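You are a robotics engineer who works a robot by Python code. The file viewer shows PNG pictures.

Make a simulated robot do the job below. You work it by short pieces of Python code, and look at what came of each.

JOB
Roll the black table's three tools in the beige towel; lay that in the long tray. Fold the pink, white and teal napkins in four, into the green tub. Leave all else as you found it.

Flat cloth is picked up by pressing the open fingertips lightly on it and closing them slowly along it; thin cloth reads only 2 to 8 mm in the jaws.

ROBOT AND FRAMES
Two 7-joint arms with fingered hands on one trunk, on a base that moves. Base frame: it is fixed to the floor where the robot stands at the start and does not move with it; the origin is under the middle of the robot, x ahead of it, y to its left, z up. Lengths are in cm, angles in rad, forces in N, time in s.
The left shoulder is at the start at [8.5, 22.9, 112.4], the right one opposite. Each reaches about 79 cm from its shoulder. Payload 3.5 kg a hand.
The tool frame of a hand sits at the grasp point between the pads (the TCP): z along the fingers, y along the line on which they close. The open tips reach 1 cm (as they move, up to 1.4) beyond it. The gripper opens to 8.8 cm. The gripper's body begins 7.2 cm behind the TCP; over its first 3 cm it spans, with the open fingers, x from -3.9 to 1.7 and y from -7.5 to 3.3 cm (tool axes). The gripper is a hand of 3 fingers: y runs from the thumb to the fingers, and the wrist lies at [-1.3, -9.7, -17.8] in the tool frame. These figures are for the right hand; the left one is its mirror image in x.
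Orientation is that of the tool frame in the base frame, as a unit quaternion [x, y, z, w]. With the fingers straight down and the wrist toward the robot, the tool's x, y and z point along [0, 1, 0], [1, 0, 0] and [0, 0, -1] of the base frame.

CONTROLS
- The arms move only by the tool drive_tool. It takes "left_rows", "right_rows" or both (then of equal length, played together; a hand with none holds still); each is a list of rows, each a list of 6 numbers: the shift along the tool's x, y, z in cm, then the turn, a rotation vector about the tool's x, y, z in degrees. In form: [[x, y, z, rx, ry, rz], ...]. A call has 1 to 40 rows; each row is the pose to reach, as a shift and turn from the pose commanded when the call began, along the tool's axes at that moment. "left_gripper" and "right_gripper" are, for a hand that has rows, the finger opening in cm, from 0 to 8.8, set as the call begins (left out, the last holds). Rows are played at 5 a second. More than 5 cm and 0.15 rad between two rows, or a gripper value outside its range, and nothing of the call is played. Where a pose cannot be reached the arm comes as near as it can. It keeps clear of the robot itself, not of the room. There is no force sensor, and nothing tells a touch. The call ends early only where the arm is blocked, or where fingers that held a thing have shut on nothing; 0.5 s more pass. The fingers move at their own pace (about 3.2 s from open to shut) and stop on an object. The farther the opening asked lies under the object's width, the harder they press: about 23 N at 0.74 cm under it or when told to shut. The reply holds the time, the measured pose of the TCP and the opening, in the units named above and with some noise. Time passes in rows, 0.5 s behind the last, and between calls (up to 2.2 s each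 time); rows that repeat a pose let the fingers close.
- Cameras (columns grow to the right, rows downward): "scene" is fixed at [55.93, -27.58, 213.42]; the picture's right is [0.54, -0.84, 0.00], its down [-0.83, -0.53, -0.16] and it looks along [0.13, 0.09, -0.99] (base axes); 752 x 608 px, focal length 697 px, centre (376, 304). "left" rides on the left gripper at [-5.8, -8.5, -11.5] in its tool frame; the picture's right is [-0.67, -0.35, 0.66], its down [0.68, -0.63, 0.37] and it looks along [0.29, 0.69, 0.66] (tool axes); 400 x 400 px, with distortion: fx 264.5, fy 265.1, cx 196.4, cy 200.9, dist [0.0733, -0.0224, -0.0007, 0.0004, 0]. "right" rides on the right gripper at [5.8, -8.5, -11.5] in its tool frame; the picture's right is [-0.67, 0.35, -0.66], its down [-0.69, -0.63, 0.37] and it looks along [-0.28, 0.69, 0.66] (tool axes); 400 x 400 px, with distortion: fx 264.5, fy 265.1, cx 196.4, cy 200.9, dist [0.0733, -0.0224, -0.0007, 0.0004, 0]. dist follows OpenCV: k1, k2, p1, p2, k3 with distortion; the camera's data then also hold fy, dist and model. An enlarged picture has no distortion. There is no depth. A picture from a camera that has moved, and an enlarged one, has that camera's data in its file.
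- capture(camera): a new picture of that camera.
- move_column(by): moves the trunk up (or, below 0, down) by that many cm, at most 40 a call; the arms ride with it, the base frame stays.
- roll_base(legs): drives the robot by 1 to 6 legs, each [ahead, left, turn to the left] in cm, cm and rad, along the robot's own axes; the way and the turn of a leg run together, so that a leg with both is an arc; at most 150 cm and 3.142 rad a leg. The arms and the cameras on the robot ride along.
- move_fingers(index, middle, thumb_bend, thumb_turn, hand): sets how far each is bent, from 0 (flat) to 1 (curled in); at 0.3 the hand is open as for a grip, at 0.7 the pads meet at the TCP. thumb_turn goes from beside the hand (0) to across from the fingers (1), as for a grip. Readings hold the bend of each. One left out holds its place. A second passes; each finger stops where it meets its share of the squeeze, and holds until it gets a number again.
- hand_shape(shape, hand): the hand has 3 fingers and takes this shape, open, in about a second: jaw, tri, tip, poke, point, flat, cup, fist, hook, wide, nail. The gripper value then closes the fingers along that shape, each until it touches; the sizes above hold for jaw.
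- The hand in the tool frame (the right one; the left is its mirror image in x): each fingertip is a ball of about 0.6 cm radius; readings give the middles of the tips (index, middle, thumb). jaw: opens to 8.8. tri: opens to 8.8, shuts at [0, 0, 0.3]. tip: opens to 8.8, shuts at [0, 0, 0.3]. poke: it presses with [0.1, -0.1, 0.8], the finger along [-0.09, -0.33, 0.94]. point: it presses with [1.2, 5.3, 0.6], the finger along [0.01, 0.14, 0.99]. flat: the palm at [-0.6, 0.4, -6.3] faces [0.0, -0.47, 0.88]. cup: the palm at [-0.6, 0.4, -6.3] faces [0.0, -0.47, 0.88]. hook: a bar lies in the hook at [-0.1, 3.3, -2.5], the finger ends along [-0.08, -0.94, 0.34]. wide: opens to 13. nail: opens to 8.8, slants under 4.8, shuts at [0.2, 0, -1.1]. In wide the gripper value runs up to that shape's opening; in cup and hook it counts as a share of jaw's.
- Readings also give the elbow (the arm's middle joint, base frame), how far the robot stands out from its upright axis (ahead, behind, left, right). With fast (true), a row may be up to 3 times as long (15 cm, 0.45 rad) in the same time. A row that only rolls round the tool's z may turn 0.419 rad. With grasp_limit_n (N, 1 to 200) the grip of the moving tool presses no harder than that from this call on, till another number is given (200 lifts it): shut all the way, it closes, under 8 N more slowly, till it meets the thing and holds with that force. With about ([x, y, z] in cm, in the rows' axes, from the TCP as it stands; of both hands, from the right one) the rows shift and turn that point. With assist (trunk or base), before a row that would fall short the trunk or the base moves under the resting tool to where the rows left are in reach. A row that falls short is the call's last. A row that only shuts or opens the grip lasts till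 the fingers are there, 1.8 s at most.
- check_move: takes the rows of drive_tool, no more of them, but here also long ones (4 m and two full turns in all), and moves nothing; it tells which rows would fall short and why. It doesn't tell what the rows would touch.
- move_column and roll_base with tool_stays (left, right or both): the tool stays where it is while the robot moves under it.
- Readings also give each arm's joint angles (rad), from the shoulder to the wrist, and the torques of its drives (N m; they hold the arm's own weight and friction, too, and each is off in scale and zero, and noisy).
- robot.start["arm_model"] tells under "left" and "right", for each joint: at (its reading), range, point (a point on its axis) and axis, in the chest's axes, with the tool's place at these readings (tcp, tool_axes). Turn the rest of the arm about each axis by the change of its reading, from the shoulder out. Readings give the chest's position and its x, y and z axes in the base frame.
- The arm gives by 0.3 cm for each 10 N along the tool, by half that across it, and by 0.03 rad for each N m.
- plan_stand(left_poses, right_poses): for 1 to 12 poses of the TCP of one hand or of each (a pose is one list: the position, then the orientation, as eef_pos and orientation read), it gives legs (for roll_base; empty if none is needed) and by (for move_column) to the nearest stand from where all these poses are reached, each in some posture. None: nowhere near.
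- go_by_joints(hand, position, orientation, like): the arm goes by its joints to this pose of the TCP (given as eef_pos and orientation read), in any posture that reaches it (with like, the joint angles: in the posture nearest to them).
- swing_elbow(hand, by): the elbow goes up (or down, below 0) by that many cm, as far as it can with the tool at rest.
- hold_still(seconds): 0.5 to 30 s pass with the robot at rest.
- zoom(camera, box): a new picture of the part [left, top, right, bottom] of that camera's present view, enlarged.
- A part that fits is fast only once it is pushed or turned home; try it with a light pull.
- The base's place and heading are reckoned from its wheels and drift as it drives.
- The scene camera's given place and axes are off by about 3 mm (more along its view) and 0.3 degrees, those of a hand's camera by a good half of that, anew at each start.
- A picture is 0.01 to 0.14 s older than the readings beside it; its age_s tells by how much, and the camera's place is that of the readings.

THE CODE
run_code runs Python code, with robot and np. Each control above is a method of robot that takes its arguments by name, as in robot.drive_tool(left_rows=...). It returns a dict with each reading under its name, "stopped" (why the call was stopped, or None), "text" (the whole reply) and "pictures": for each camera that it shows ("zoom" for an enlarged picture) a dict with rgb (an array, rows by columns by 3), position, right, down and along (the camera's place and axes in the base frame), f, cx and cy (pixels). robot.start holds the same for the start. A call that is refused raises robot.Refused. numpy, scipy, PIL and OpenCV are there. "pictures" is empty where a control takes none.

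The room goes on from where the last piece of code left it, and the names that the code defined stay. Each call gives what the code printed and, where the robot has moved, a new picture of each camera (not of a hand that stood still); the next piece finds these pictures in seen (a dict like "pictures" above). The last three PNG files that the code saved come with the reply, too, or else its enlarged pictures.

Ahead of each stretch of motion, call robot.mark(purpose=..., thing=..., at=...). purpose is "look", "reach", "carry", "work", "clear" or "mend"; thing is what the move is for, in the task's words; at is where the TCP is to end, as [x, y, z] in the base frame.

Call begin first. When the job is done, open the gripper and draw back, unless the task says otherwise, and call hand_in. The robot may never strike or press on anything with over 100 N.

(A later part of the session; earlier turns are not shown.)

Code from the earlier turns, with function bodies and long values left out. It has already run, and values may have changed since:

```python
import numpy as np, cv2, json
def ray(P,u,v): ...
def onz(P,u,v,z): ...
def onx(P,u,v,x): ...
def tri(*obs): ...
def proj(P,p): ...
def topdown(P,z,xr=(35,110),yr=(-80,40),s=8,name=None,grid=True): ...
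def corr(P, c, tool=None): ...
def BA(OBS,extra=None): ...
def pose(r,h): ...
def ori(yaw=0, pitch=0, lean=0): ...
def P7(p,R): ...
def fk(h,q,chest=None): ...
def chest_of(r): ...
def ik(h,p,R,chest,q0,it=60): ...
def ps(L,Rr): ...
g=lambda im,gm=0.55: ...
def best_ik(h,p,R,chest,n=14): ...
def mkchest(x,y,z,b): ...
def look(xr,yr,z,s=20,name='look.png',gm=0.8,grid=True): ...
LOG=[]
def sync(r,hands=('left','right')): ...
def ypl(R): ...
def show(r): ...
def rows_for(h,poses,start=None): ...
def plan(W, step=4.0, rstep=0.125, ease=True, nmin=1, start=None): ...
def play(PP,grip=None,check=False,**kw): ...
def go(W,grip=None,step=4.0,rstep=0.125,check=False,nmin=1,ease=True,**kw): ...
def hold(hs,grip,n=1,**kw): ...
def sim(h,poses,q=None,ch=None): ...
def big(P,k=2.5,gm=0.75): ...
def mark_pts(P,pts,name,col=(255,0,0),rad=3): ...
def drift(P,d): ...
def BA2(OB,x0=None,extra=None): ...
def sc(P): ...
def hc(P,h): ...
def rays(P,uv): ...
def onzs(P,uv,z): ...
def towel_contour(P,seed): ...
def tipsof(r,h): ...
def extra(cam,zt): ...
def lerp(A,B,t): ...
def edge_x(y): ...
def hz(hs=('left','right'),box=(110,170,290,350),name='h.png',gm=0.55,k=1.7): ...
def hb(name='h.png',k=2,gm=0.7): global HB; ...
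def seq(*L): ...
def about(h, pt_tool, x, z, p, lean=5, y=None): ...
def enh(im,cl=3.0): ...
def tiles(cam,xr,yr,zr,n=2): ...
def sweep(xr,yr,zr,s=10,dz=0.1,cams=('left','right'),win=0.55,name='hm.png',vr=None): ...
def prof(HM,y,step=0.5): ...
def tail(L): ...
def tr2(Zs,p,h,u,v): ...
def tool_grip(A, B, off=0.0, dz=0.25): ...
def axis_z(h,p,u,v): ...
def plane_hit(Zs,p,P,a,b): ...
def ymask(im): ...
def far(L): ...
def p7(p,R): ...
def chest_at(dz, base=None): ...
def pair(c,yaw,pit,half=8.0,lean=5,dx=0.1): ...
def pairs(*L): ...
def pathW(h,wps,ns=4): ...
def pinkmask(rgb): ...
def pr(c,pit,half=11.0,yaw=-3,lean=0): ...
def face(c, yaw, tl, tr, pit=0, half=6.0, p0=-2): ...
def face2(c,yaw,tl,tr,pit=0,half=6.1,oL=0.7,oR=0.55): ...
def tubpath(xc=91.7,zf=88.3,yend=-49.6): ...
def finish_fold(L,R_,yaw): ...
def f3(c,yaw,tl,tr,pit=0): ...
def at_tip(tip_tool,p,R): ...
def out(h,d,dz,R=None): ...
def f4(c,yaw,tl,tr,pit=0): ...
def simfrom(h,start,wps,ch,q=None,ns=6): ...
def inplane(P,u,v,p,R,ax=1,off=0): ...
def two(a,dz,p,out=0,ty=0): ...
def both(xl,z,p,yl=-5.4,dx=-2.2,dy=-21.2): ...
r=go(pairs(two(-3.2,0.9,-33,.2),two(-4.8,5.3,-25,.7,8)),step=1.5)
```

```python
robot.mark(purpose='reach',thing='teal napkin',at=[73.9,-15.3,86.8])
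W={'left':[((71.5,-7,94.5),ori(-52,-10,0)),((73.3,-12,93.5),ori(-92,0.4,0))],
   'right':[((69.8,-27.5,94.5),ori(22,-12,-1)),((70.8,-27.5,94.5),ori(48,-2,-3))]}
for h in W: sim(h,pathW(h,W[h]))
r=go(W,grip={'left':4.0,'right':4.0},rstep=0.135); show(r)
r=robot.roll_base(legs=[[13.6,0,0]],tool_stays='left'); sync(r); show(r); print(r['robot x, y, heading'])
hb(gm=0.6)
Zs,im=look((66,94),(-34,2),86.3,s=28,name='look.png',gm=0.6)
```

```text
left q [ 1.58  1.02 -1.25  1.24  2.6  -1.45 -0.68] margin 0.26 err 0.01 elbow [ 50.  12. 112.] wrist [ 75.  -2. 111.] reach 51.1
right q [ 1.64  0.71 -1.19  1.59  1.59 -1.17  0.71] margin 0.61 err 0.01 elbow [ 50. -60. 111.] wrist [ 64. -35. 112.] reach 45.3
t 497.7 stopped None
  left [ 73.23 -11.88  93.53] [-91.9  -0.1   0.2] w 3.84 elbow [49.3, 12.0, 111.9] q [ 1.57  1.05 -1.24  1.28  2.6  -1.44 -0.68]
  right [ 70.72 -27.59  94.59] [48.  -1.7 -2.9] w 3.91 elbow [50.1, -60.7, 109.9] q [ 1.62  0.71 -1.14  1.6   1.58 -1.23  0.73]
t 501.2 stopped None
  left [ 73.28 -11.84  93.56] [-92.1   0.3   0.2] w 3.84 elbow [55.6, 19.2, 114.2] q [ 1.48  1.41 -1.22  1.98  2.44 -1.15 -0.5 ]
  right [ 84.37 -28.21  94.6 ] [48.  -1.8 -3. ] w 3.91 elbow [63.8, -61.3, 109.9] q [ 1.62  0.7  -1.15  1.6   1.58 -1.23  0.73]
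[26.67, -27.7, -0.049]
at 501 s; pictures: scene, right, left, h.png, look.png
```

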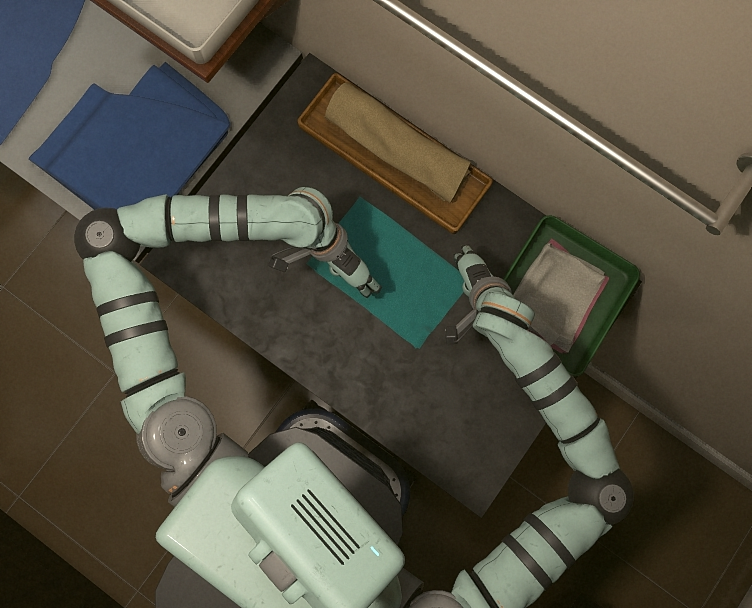

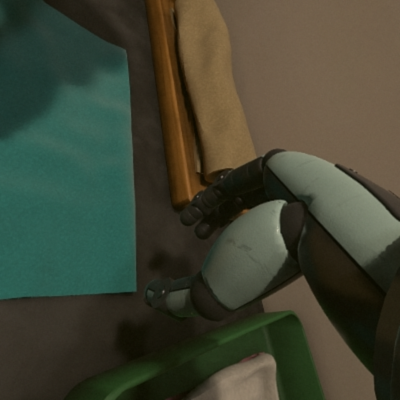

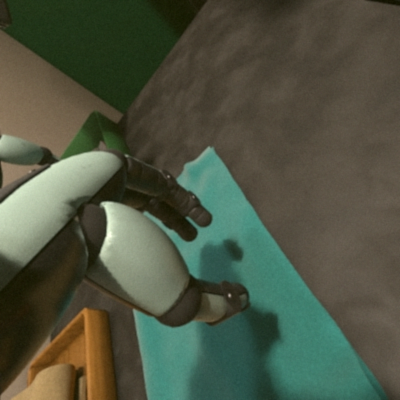

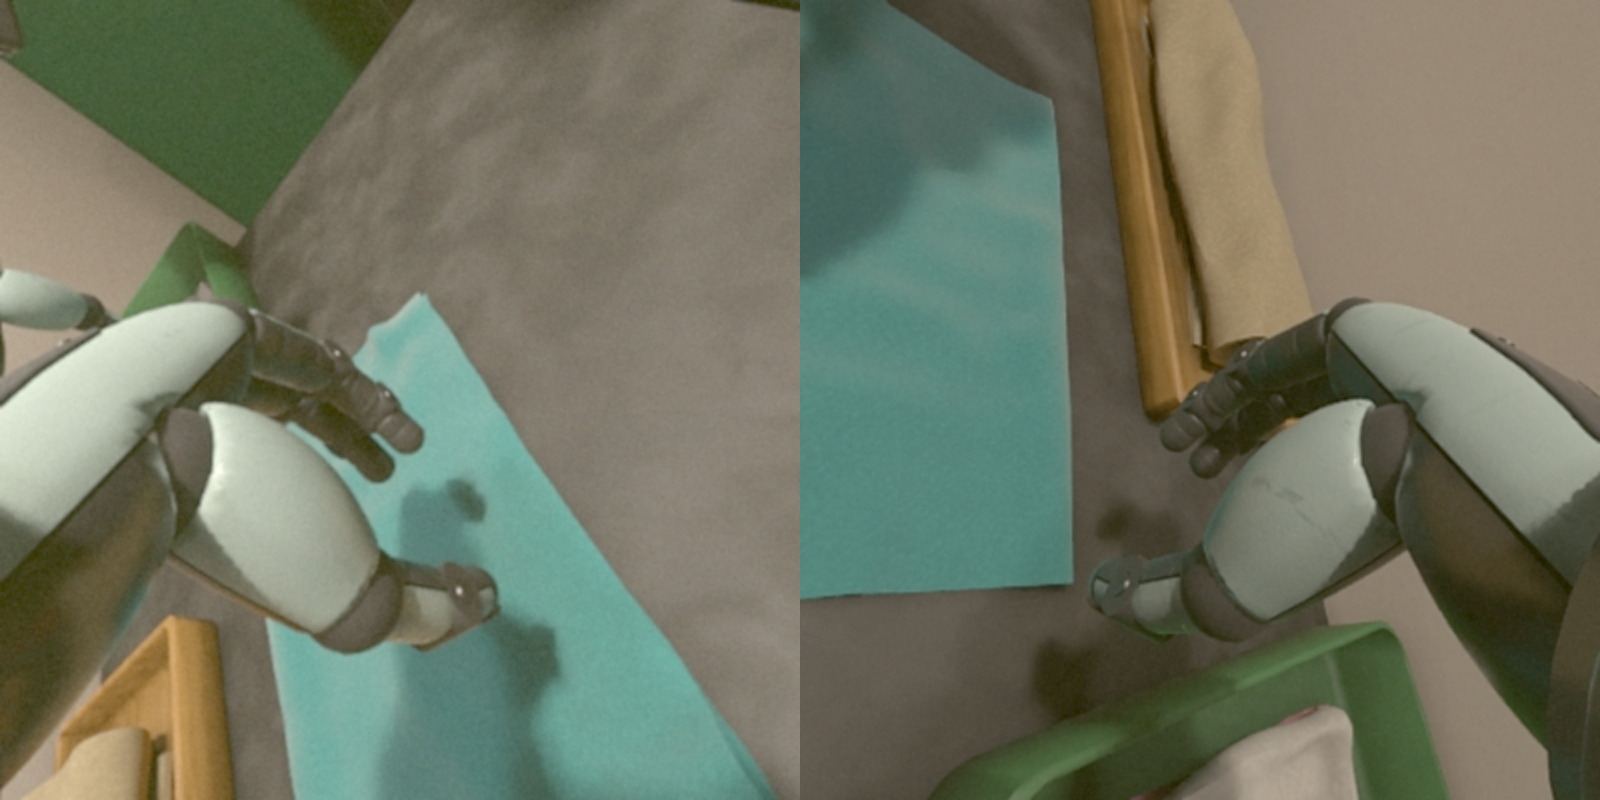

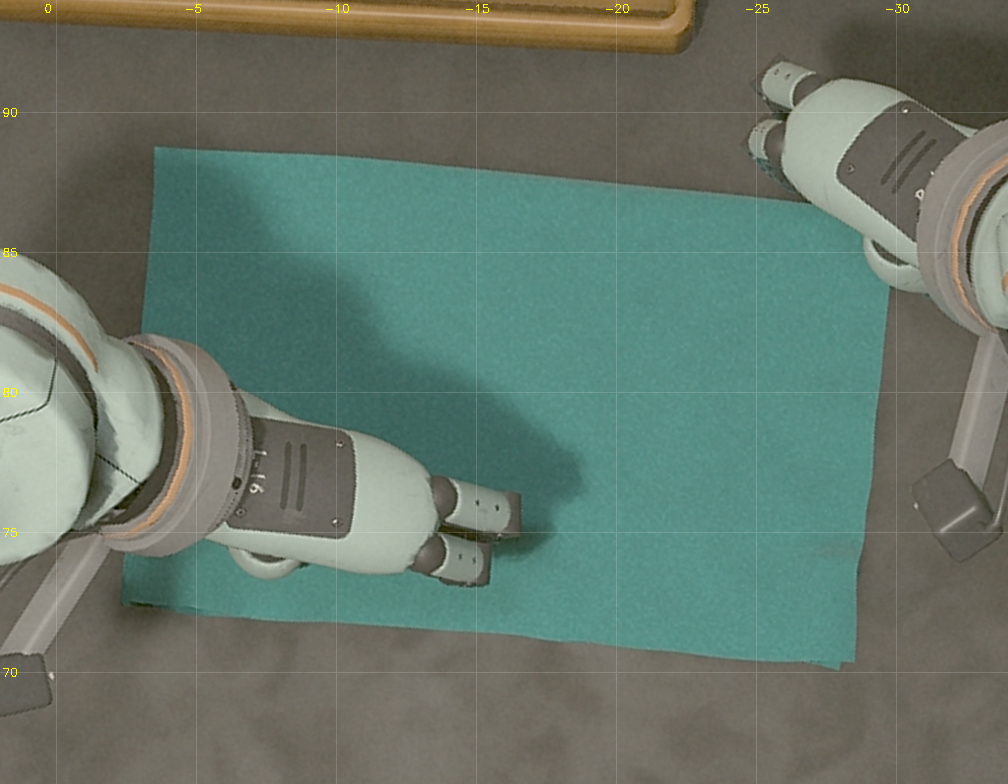

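```python
def sp(u,v,xr=(66,94),yr=(-34,2),s=28,z=86.3): return np.array([xr[1]-v/s,yr[1]-u/s,z])
C={'FL':sp(155,147),'FR':sp(899,216),'NL':sp(121,604),'NRt':sp(855,661),'NRb':sp(839,671)}
for k,v in C.items(): print(k,v.round(2))
def S_(p): uv=proj(Zs,[p])[0]; return (Zs,uv[0],uv[1])
print('FL',tri(S_(C['FL']),(HB['right'],251,99)))
print('FR',tri(S_(C['FR']),(HB['right'],272,583)), [onz(HB['right'],272,583,z).round(2) for z in (86.3,86.8,87.2)])
print('NRt',tri(S_(C['NRt']),(HB['left'],418,293)),[onz(HB['left'],418,293,z).round(2) for z in (86.0,86.4)])
print('NRb',onz(HB['left'],428,294,85.9).round(2))
print('R edge',[onz(HB['right'],u,v,86.0).round(2) for u,v in [(10,598),(130,590)]], 'L edge',[onz(HB['right'],u,v,86.1).round(2) for u,v in [(92,3),(170,55)]])
```

```text
FL [88.75 -3.54 86.3 ]
FR [ 86.29 -30.11  86.3 ]
NL [72.43 -2.32 86.3 ]
NRt [ 70.39 -28.54  86.3 ]
NRb [ 70.04 -27.96  86.3 ]
FL (array([88.48, -3.55, 86.69]), [0.17, 0.17])
FR (array([ 86.1 , -29.9 ,  86.94]), [0.2, 0.2]) [array([ 86.48, -29.68,  86.3 ]), array([ 86.15, -29.7 ,  86.8 ]), array([ 85.89, -29.72,  87.2 ])]
NRt (array([ 70.49, -28.54,  85.61]), [0.01, 0.01]) [array([ 70.45, -28.04,  86.  ]), array([ 70.39, -27.52,  86.4 ])]
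NRb [ 70.08 -27.42  85.9 ]
R edge [array([ 78.03, -28.84,  86.  ]), array([ 81.26, -29.12,  86.  ])] L edge [array([80.5 , -2.66, 86.1 ]), array([84.06, -3.01, 86.1 ])]
at 501 s; pictures: none, as the robot has not moved
```

```python
PL=np.array([73.95,-15.28,86.76]); PR=np.array([85.3,-16.28,86.7]); RL=ori(-95.5,0.4,0); RR=ori(84.5,-1,-3.3)
W={'left':[((73.6,-13.5,92.3),ori(-94,0.4,0)),(PL+[0,0.2,3.2],RL),(PL+[0,0,1.2],RL)],
   'right':[((85.3,-21.5,93.5),ori(70,-1,-3.3)),(PR+[0,-0.4,3.4],RR),(PR+[0,0,1.25],RR)]}
r=go(W,step=2.2)
r=go({'left':[(PL,RL)],'right':[(PR,RR)]},step=0.6); show(r)
for h in W: print(h,tipsof(r,h).round(2))
Zs,im=look((66,94),(-34,2),86.3,s=28,name='look.png',gm=0.6)
```

```text
t 504.8 stopped None
  left [ 74.   -15.29  87.1 ] [-95.3   0.3   0.1] w 3.91 elbow [58.8, 16.7, 110.1] q [ 1.39  1.23 -1.26  1.9   2.28 -1.07 -0.55]
  right [ 85.3  -16.2   87.02] [84.6 -0.9 -3.1] w 3.96 elbow [64.3, -46.8, 104.3] q [ 1.57  0.18 -1.01  0.86  1.9  -1.24 -0.34]
left [[ 73.26 -17.73  86.8 ]
 [ 74.68 -17.94  86.83]
 [ 74.27 -12.55  86.92]]
right [[ 85.09 -13.58  86.68]
 [ 86.47 -13.78  86.87]
 [ 85.18 -18.91  86.83]]
at 505 s; pictures: scene, right, left, look.png
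```

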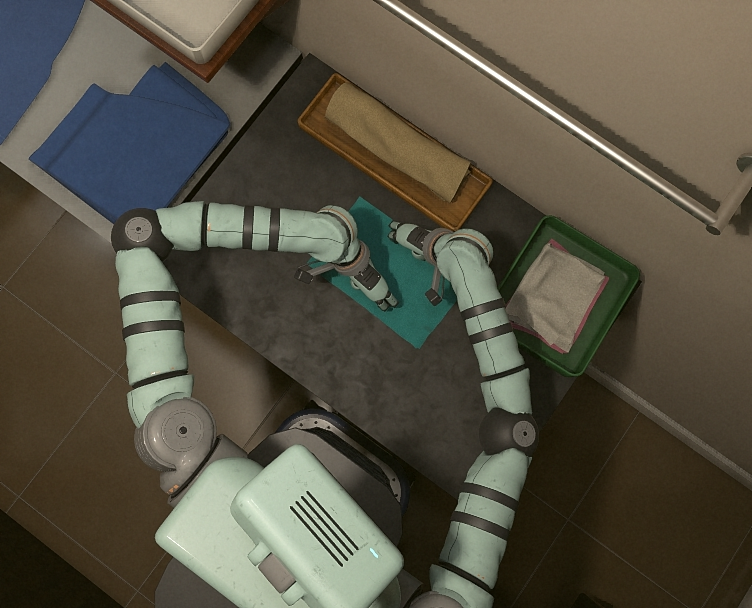

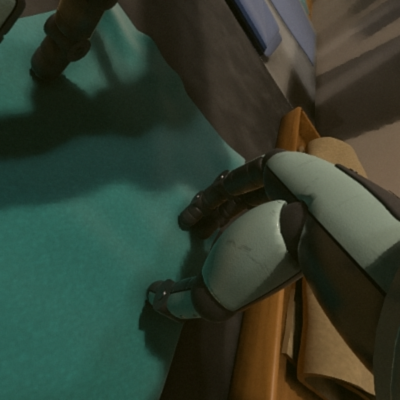

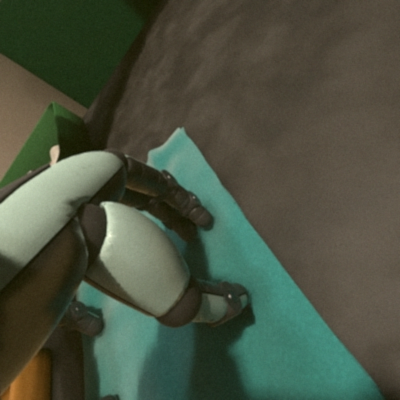

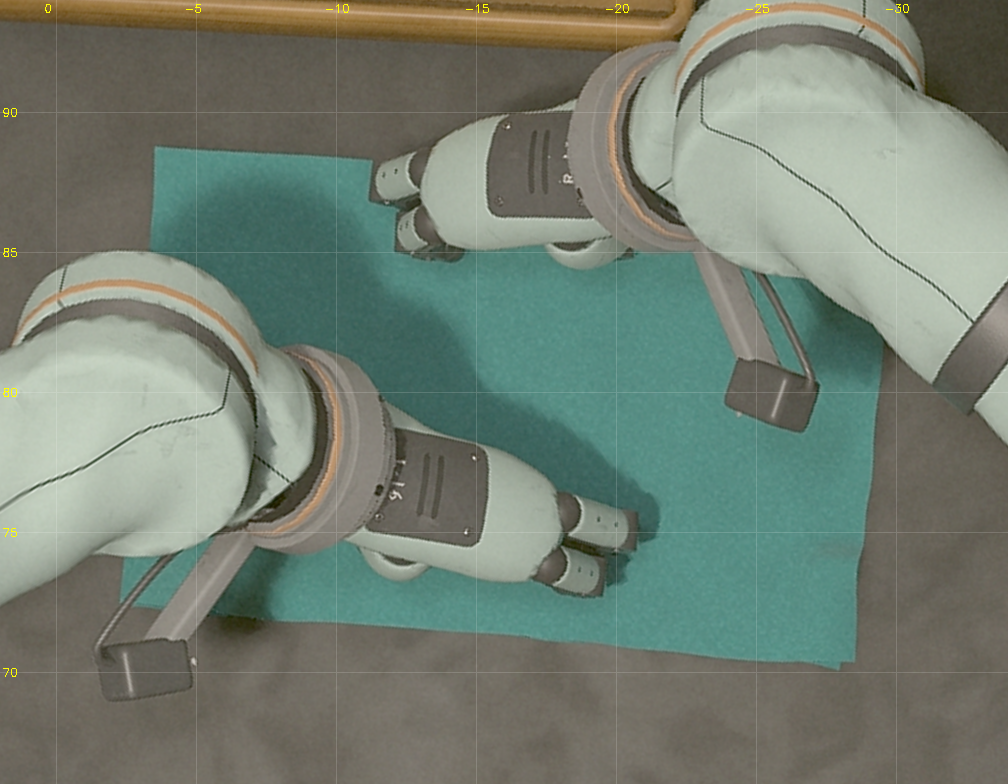

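```python
r=hold(['left','right'],{'left':0,'right':0},n=3,grasp_limit_n=12); show(r)
for h in W: print(h,tipsof(r,h).round(2))
hb(gm=0.6)
Zs,im=look((66,94),(-34,2),86.3,s=28,name='look.png',gm=0.6)
```

```text
t 507.5 stopped None
  left [ 74.02 -15.25  87.1 ] [-95.3   0.6   0.2] w 0.0 elbow [58.8, 16.6, 110.2] q [ 1.39  1.23 -1.26  1.9   2.27 -1.07 -0.54]
  right [ 85.31 -16.22  87.03] [84.5 -0.9 -3.1] w 0.0 elbow [64.3, -46.8, 104.3] q [ 1.57  0.18 -1.01  0.87  1.9  -1.24 -0.34]
left [[ 73.48 -15.34  86.9 ]
 [ 74.88 -15.42  86.91]
 [ 74.24 -14.27  86.8 ]]
right [[ 84.61 -16.42  86.79]
 [ 86.23 -16.18  86.77]
 [ 85.15 -17.54  86.8 ]]
at 508 s; pictures: scene, right, left, h.png, look.png
```

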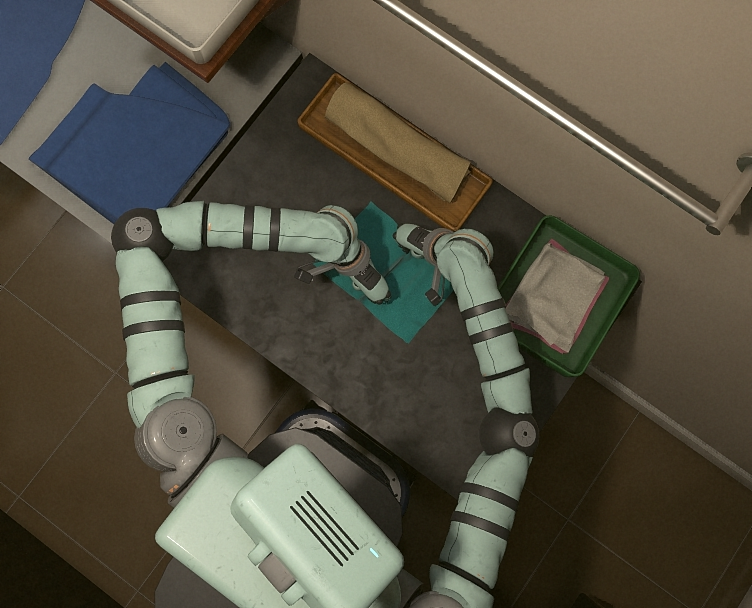

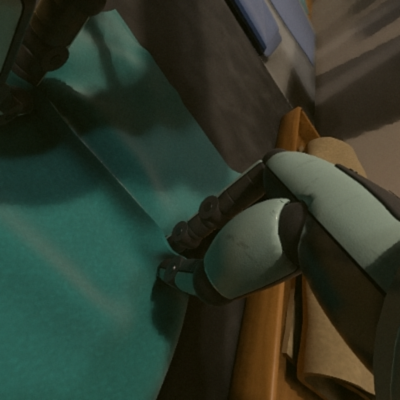

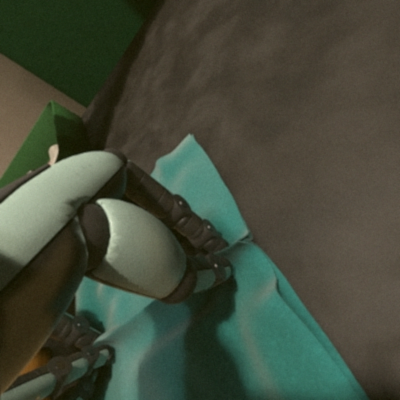

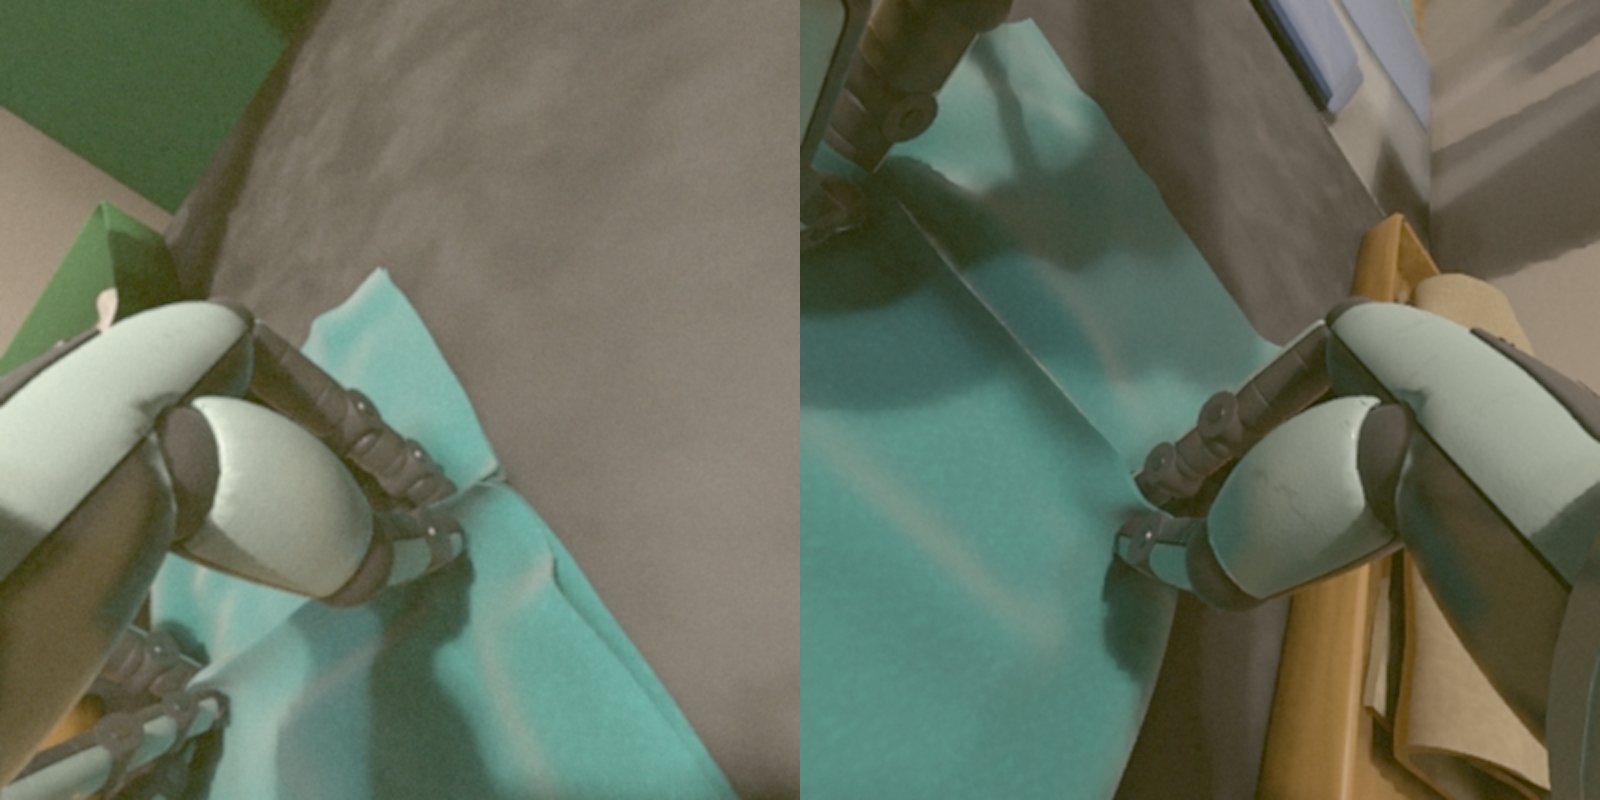

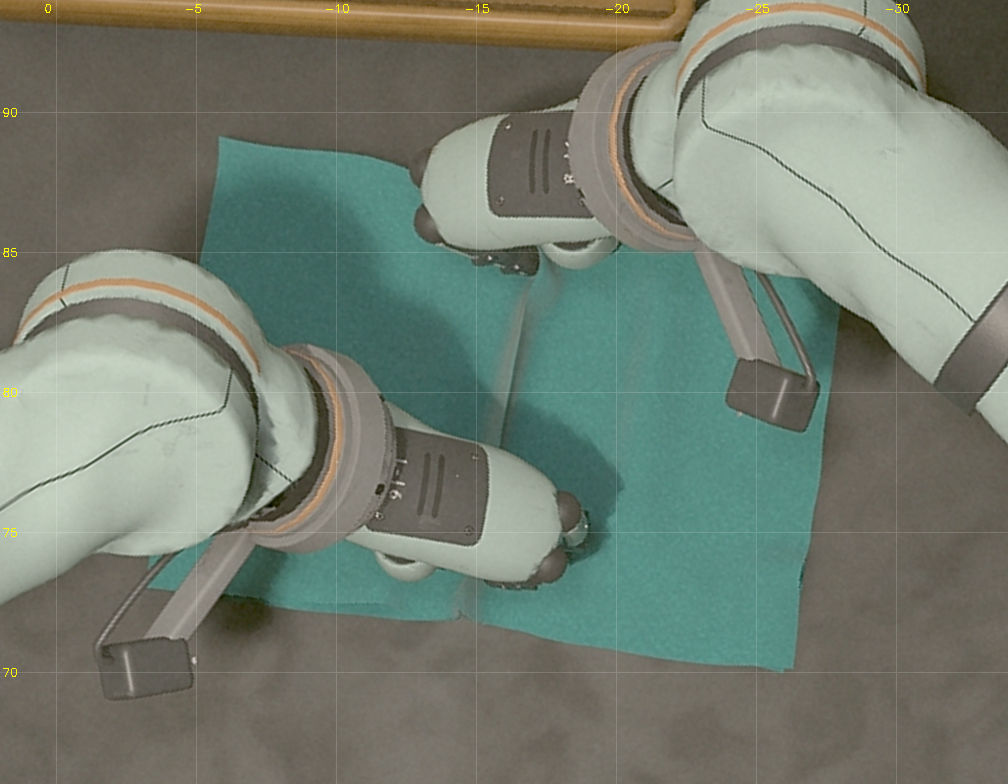

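```python
robot.mark(purpose='work',thing='teal napkin',at=[75.5,-16,101.3])
def f5(c,yaw,tl,tr,pit=0): return face2(c,yaw,tl,tr,pit,half=5.65,oL=0.42,oR=0.7)
W=pairs(f5((79.72,-15.87,89.5),-9,1,4),f5((79.9,-15.9,95),-7,4,8),f5((81,-16.6,101.5),-4,9,16))
r=go(W,step=1.8); show(r)
hb(gm=0.6)
Zs,im=look((66,108),(-58,-4),88,s=19,name='look.png',gm=0.6)
```

```text
t 510.1 stopped None
  left [ 75.4  -16.63 101.46] [-93.9  -2.2   9.1] w 0.0 elbow [57.5, 17.0, 116.4] q [ 1.64  1.34 -1.14  1.96  2.41 -1.18 -0.39]
  right [ 86.77 -16.24 101.54] [ 85.9  -2.2 -16. ] w 0.0 elbow [65.3, -48.8, 111.9] q [ 1.79  0.32 -0.98  1.06  1.88 -1.3  -0.2 ]
at 511 s; pictures: scene, right, left, h.png, look.png
```

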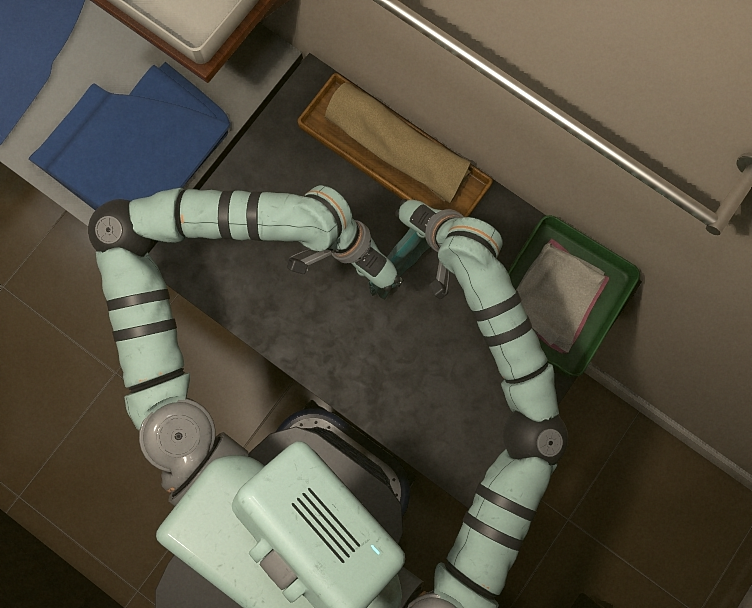

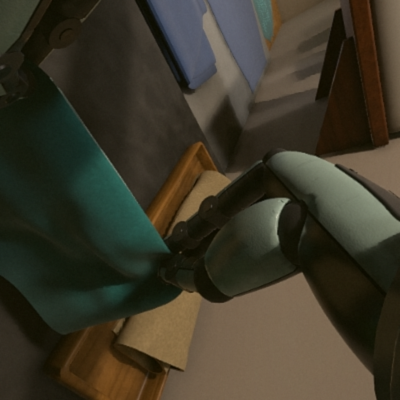

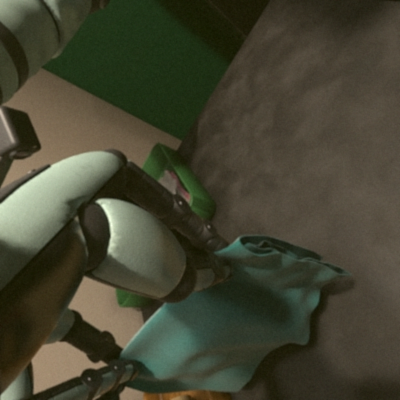

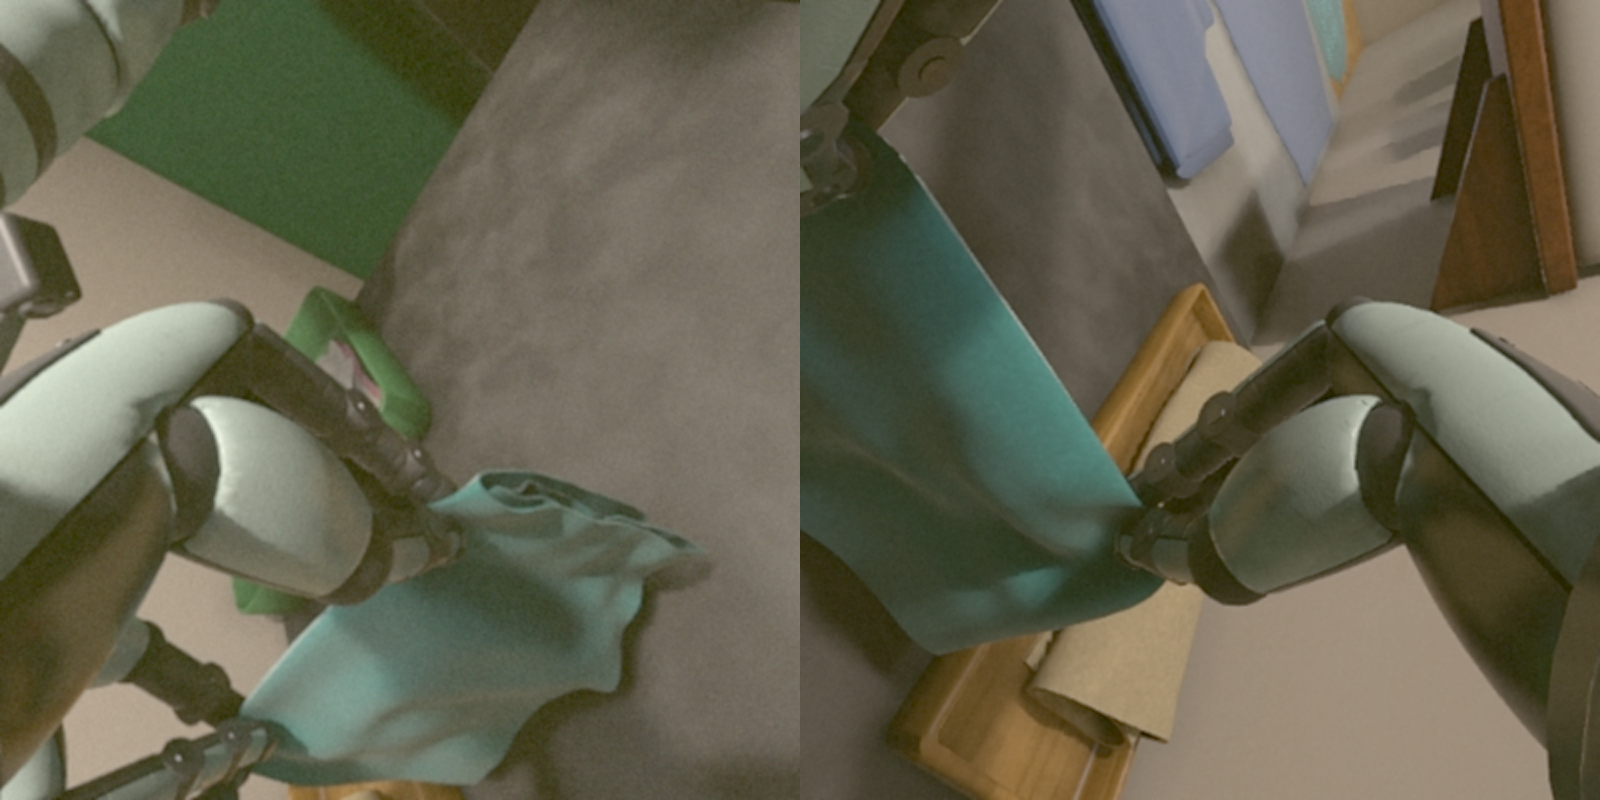

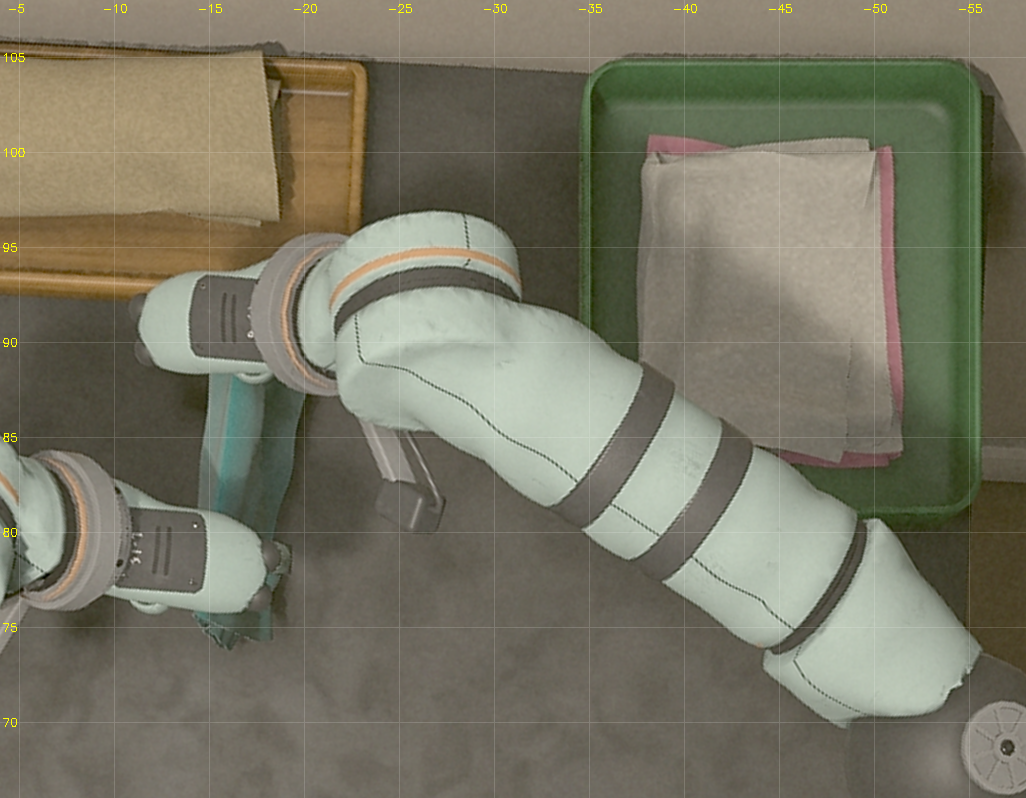

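```python
robot.mark(purpose='carry',thing='teal napkin',at=[86.2,-49,89.8])
W=pairs(f5((84,-23,103),-3,11,18),f5((90.6,-28.5,101.6),-1,15,24),f5((91.9,-34,100),-1,17,26),f5((91.9,-39.5,97.6),-1,18,26,1),f5((91.9,-43.8,95),-1,18,26,3))
for h in W: sim(h,pathW(h,W[h]))
go(W,check=True,step=2.4)
```

```text
left q [ 1.84  0.35 -1.33  1.05  1.97 -1.01 -0.31] margin 0.48 err 0.00 elbow [ 67. -10. 113.] wrist [ 82. -35. 112.] reach 53.7
right q [ 1.45  0.66 -0.71  0.88  2.07 -1.35 -1.01] margin 0.72 err 0.03 elbow [ 63. -62. 106.] wrist [ 91. -54. 111.] reach 55.5
16 rows; every row is in reach
left fingertips at the last pose, as now bent (base frame): [[86.0, -44.3, 94.5], [87.3, -44.3, 95.1], [86.6, -43.3, 94.7]]
right fingertips at the last pose, as now bent (base frame): [[97.1, -43.4, 94.5], [98.5, -43.2, 95.0], [97.7, -44.4, 94.6]]
at 511 s; pictures: scene
```

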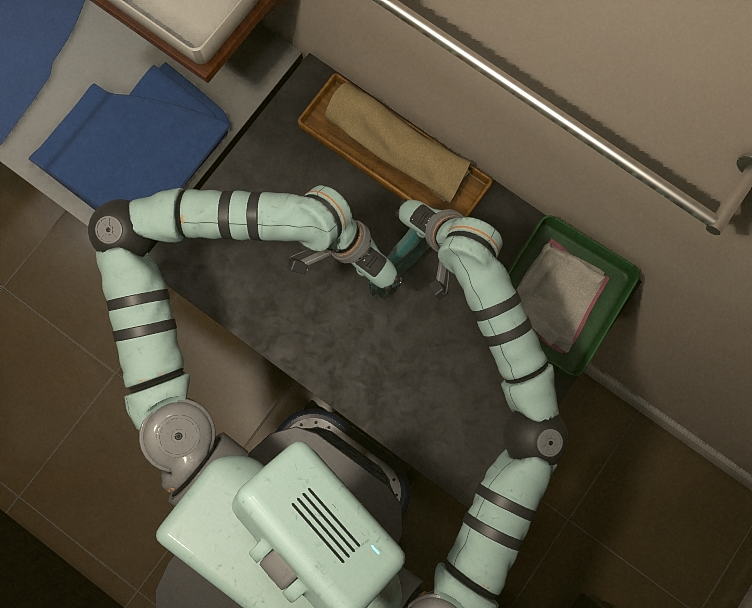

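```python
r=go(W,step=2.4); show(r)
hb(gm=0.6)
Zs,im=look((76,108),(-60,-26),90,s=26,name='look.png',gm=0.6)
```

```text
t 515.3 stopped None
  left [ 86.39 -44.11  94.96] [-91.1   1.   17.9] w 0.0 elbow [67.3, -9.7, 113.0] q [ 1.84  0.37 -1.33  1.08  1.97 -1.01 -0.3 ]
  right [ 97.61 -43.22  95.  ] [ 89.   -5.  -25.9] w 0.0 elbow [63.2, -62.1, 105.8] q [ 1.45  0.67 -0.72  0.92  2.06 -1.35 -0.99]
at 515 s; pictures: scene, right, left, h.png, look.png
```

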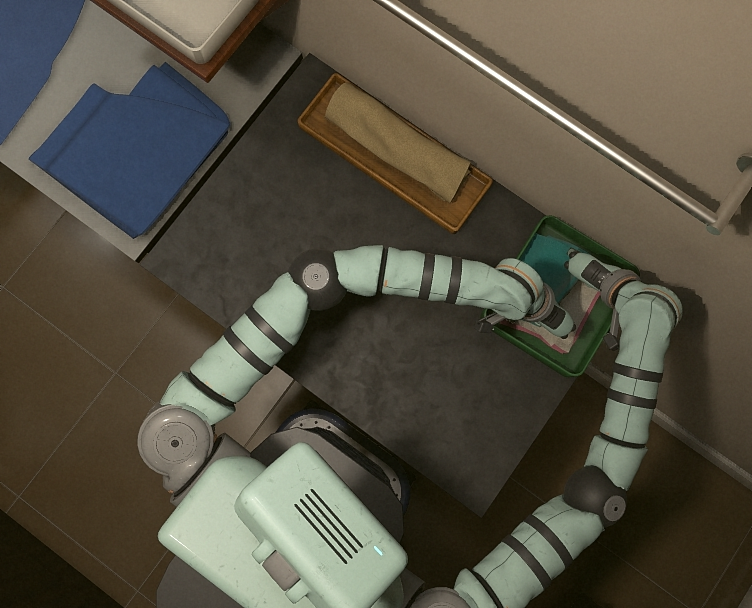

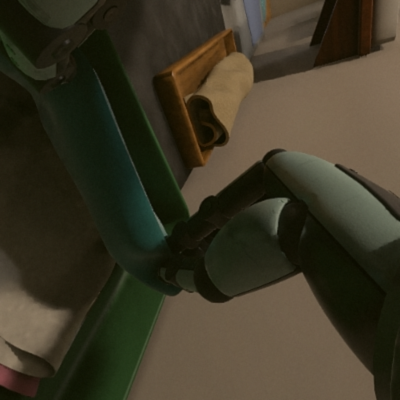

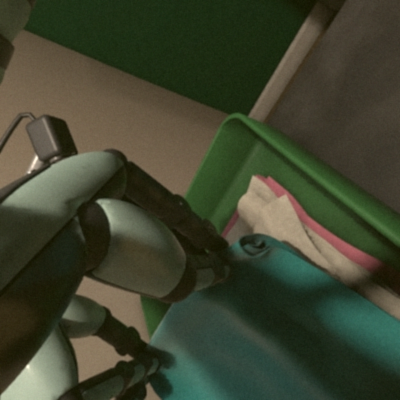

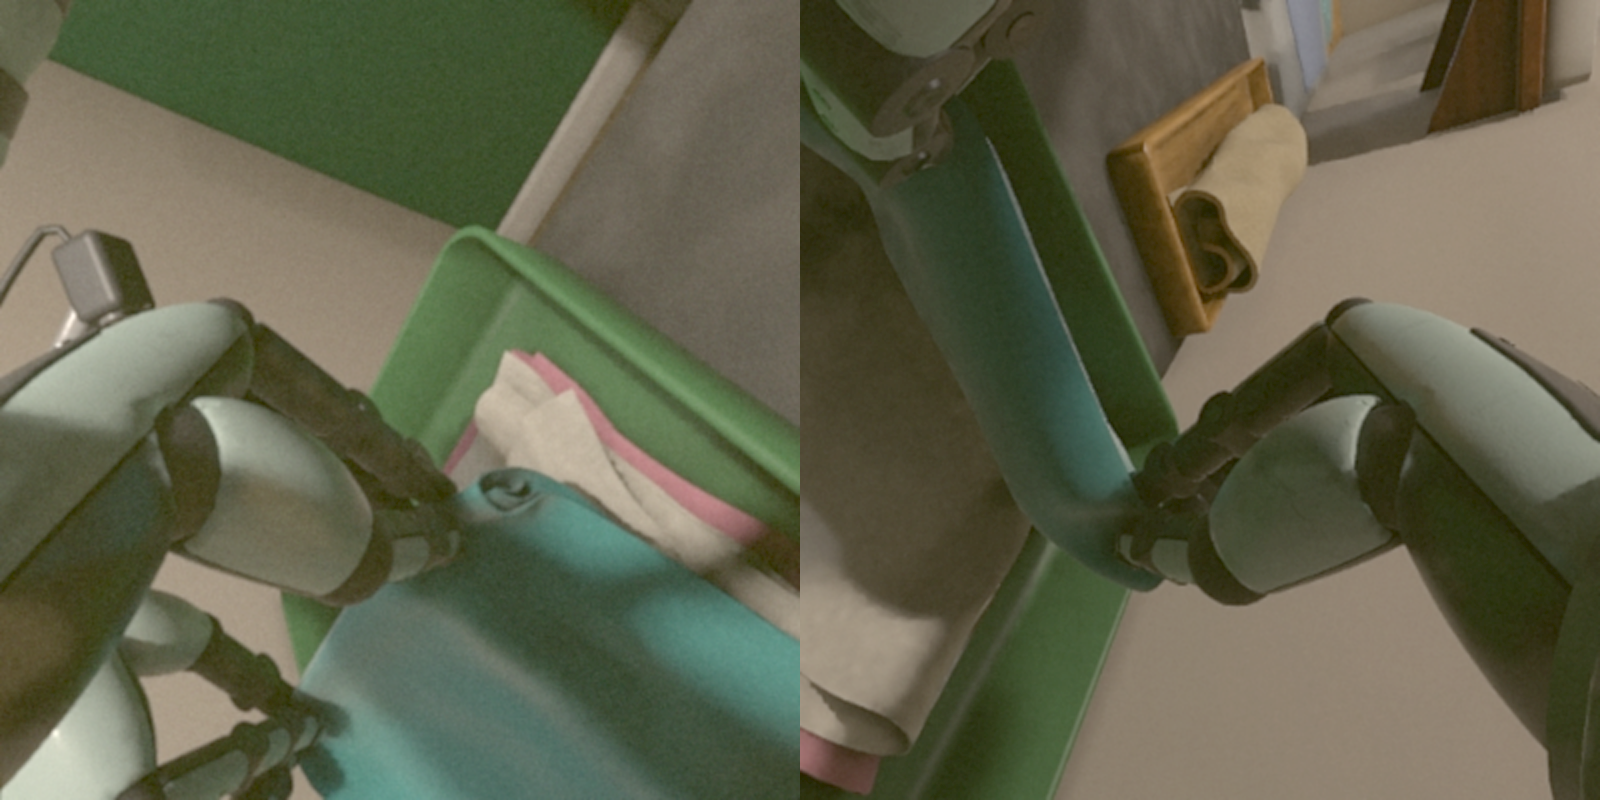

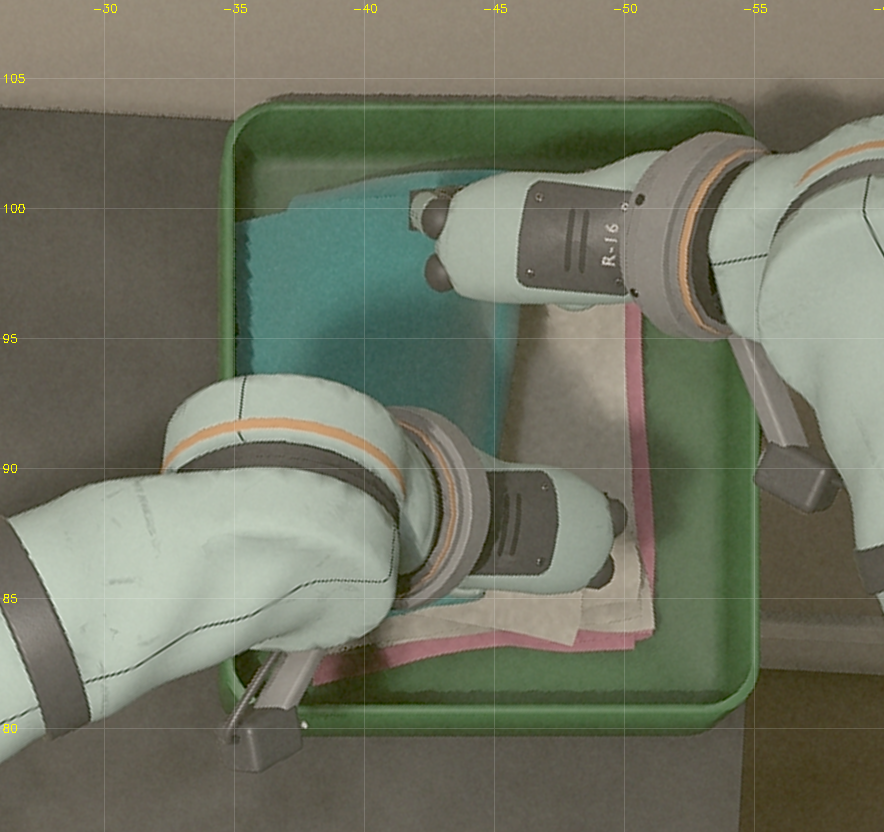

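```python
W=pairs(f5((91.9,-46,92.6),-1,18,26,5),f5((91.9,-47.6,90.7),-1,18,26,7),f5((91.9,-48.4,89.6),-1,18,26,7))
r=go(W,step=1.3); show(r)
hb(gm=0.6)
Zs,im=look((76,108),(-60,-26),88.5,s=26,name='look.png',gm=0.6)
```

```text
t 517.1 stopped None
  left [ 86.4  -48.81  89.53] [-90.9   5.1  18. ] w 0.0 elbow [65.2, -17.0, 109.8] q [ 1.82  0.1  -1.34  0.74  1.94 -1.02 -0.4 ]
  right [ 97.65 -47.86  89.59] [ 89.   -9.1 -26. ] w 0.0 elbow [61.9, -63.4, 102.6] q [ 1.32  0.67 -0.62  0.82  2.13 -1.34 -1.2 ]
at 517 s; pictures: scene, right, left, h.png, look.png
```

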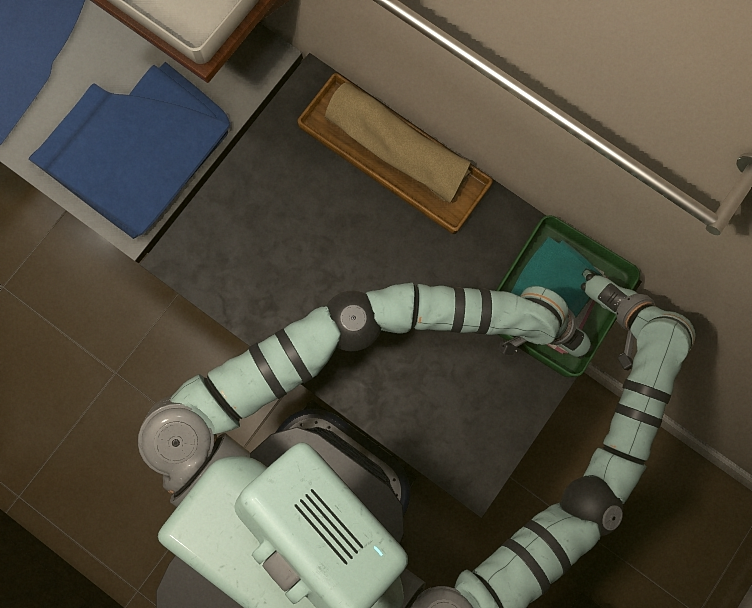

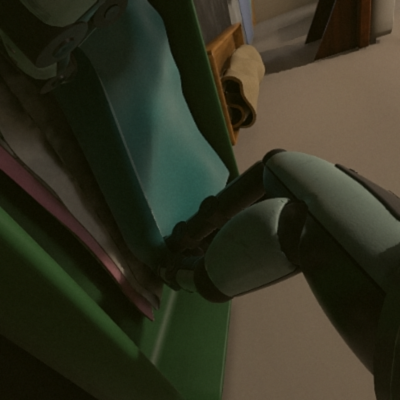

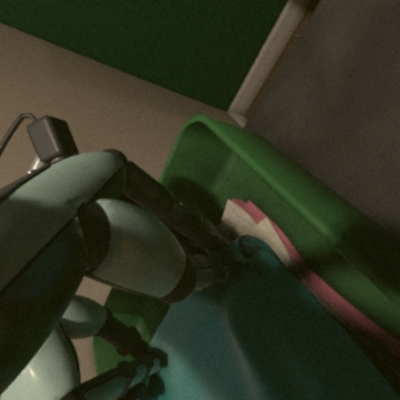

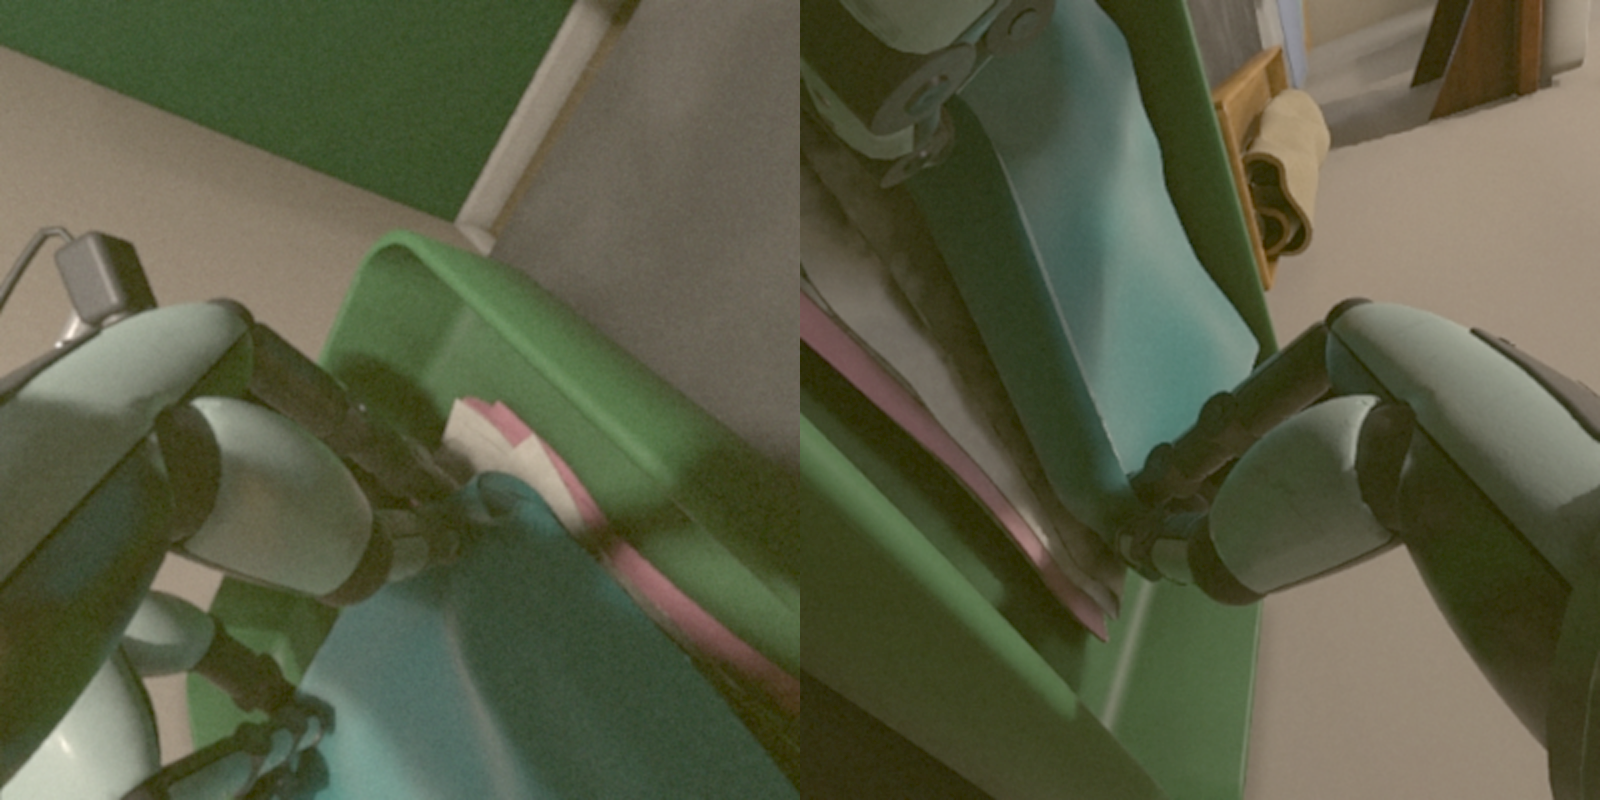

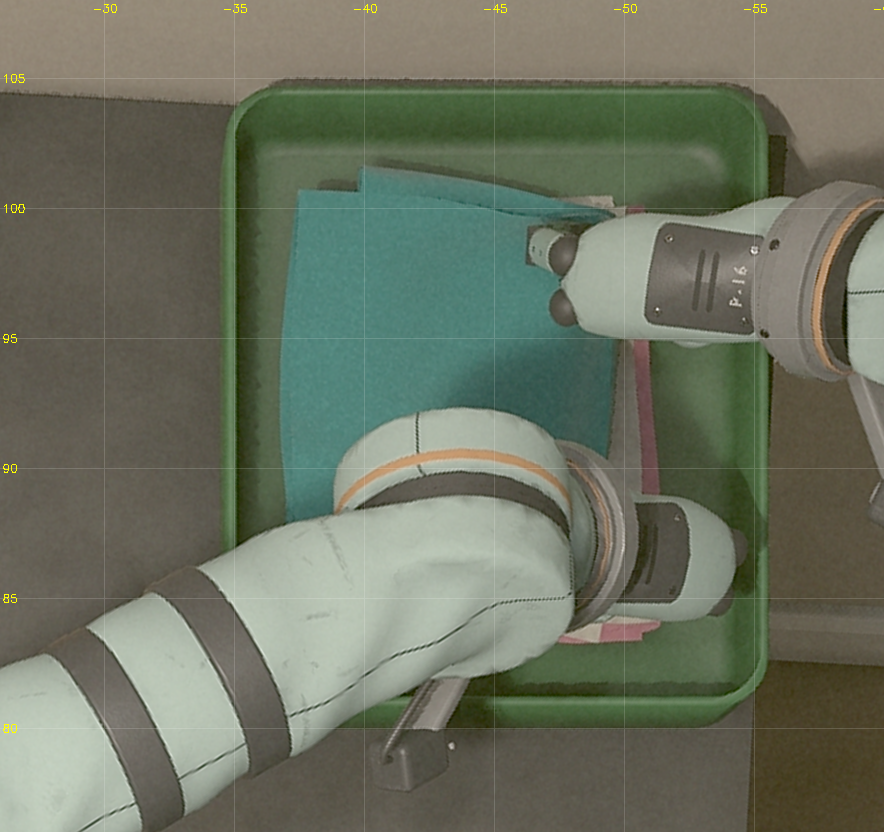

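```python
robot.mark(purpose='clear',thing='teal napkin',at=[84,-45,99])
r=go(pairs(f5((91.9,-48.4,90.4),-1,18,26,6)),grip={'left':2.3,'right':2.3},nmin=4,ease=False); show(r)
hb(gm=0.6)
Zs,im=look((76,108),(-60,-26),88.5,s=26,name='look.png',gm=0.6)
```

```text
t 518.5 stopped None
  left [ 86.39 -48.75  90.33] [-91.    4.1  18.2] w 2.39 elbow [65.5, -16.4, 110.2] q [ 1.82  0.12 -1.34  0.78  1.94 -1.02 -0.39]
  right [ 97.63 -47.8   90.35] [ 89.1  -7.9 -25.9] w 2.39 elbow [62.0, -63.5, 103.0] q [ 1.34  0.68 -0.63  0.84  2.12 -1.35 -1.17]
at 519 s; pictures: scene, right, left, h.png, look.png
```

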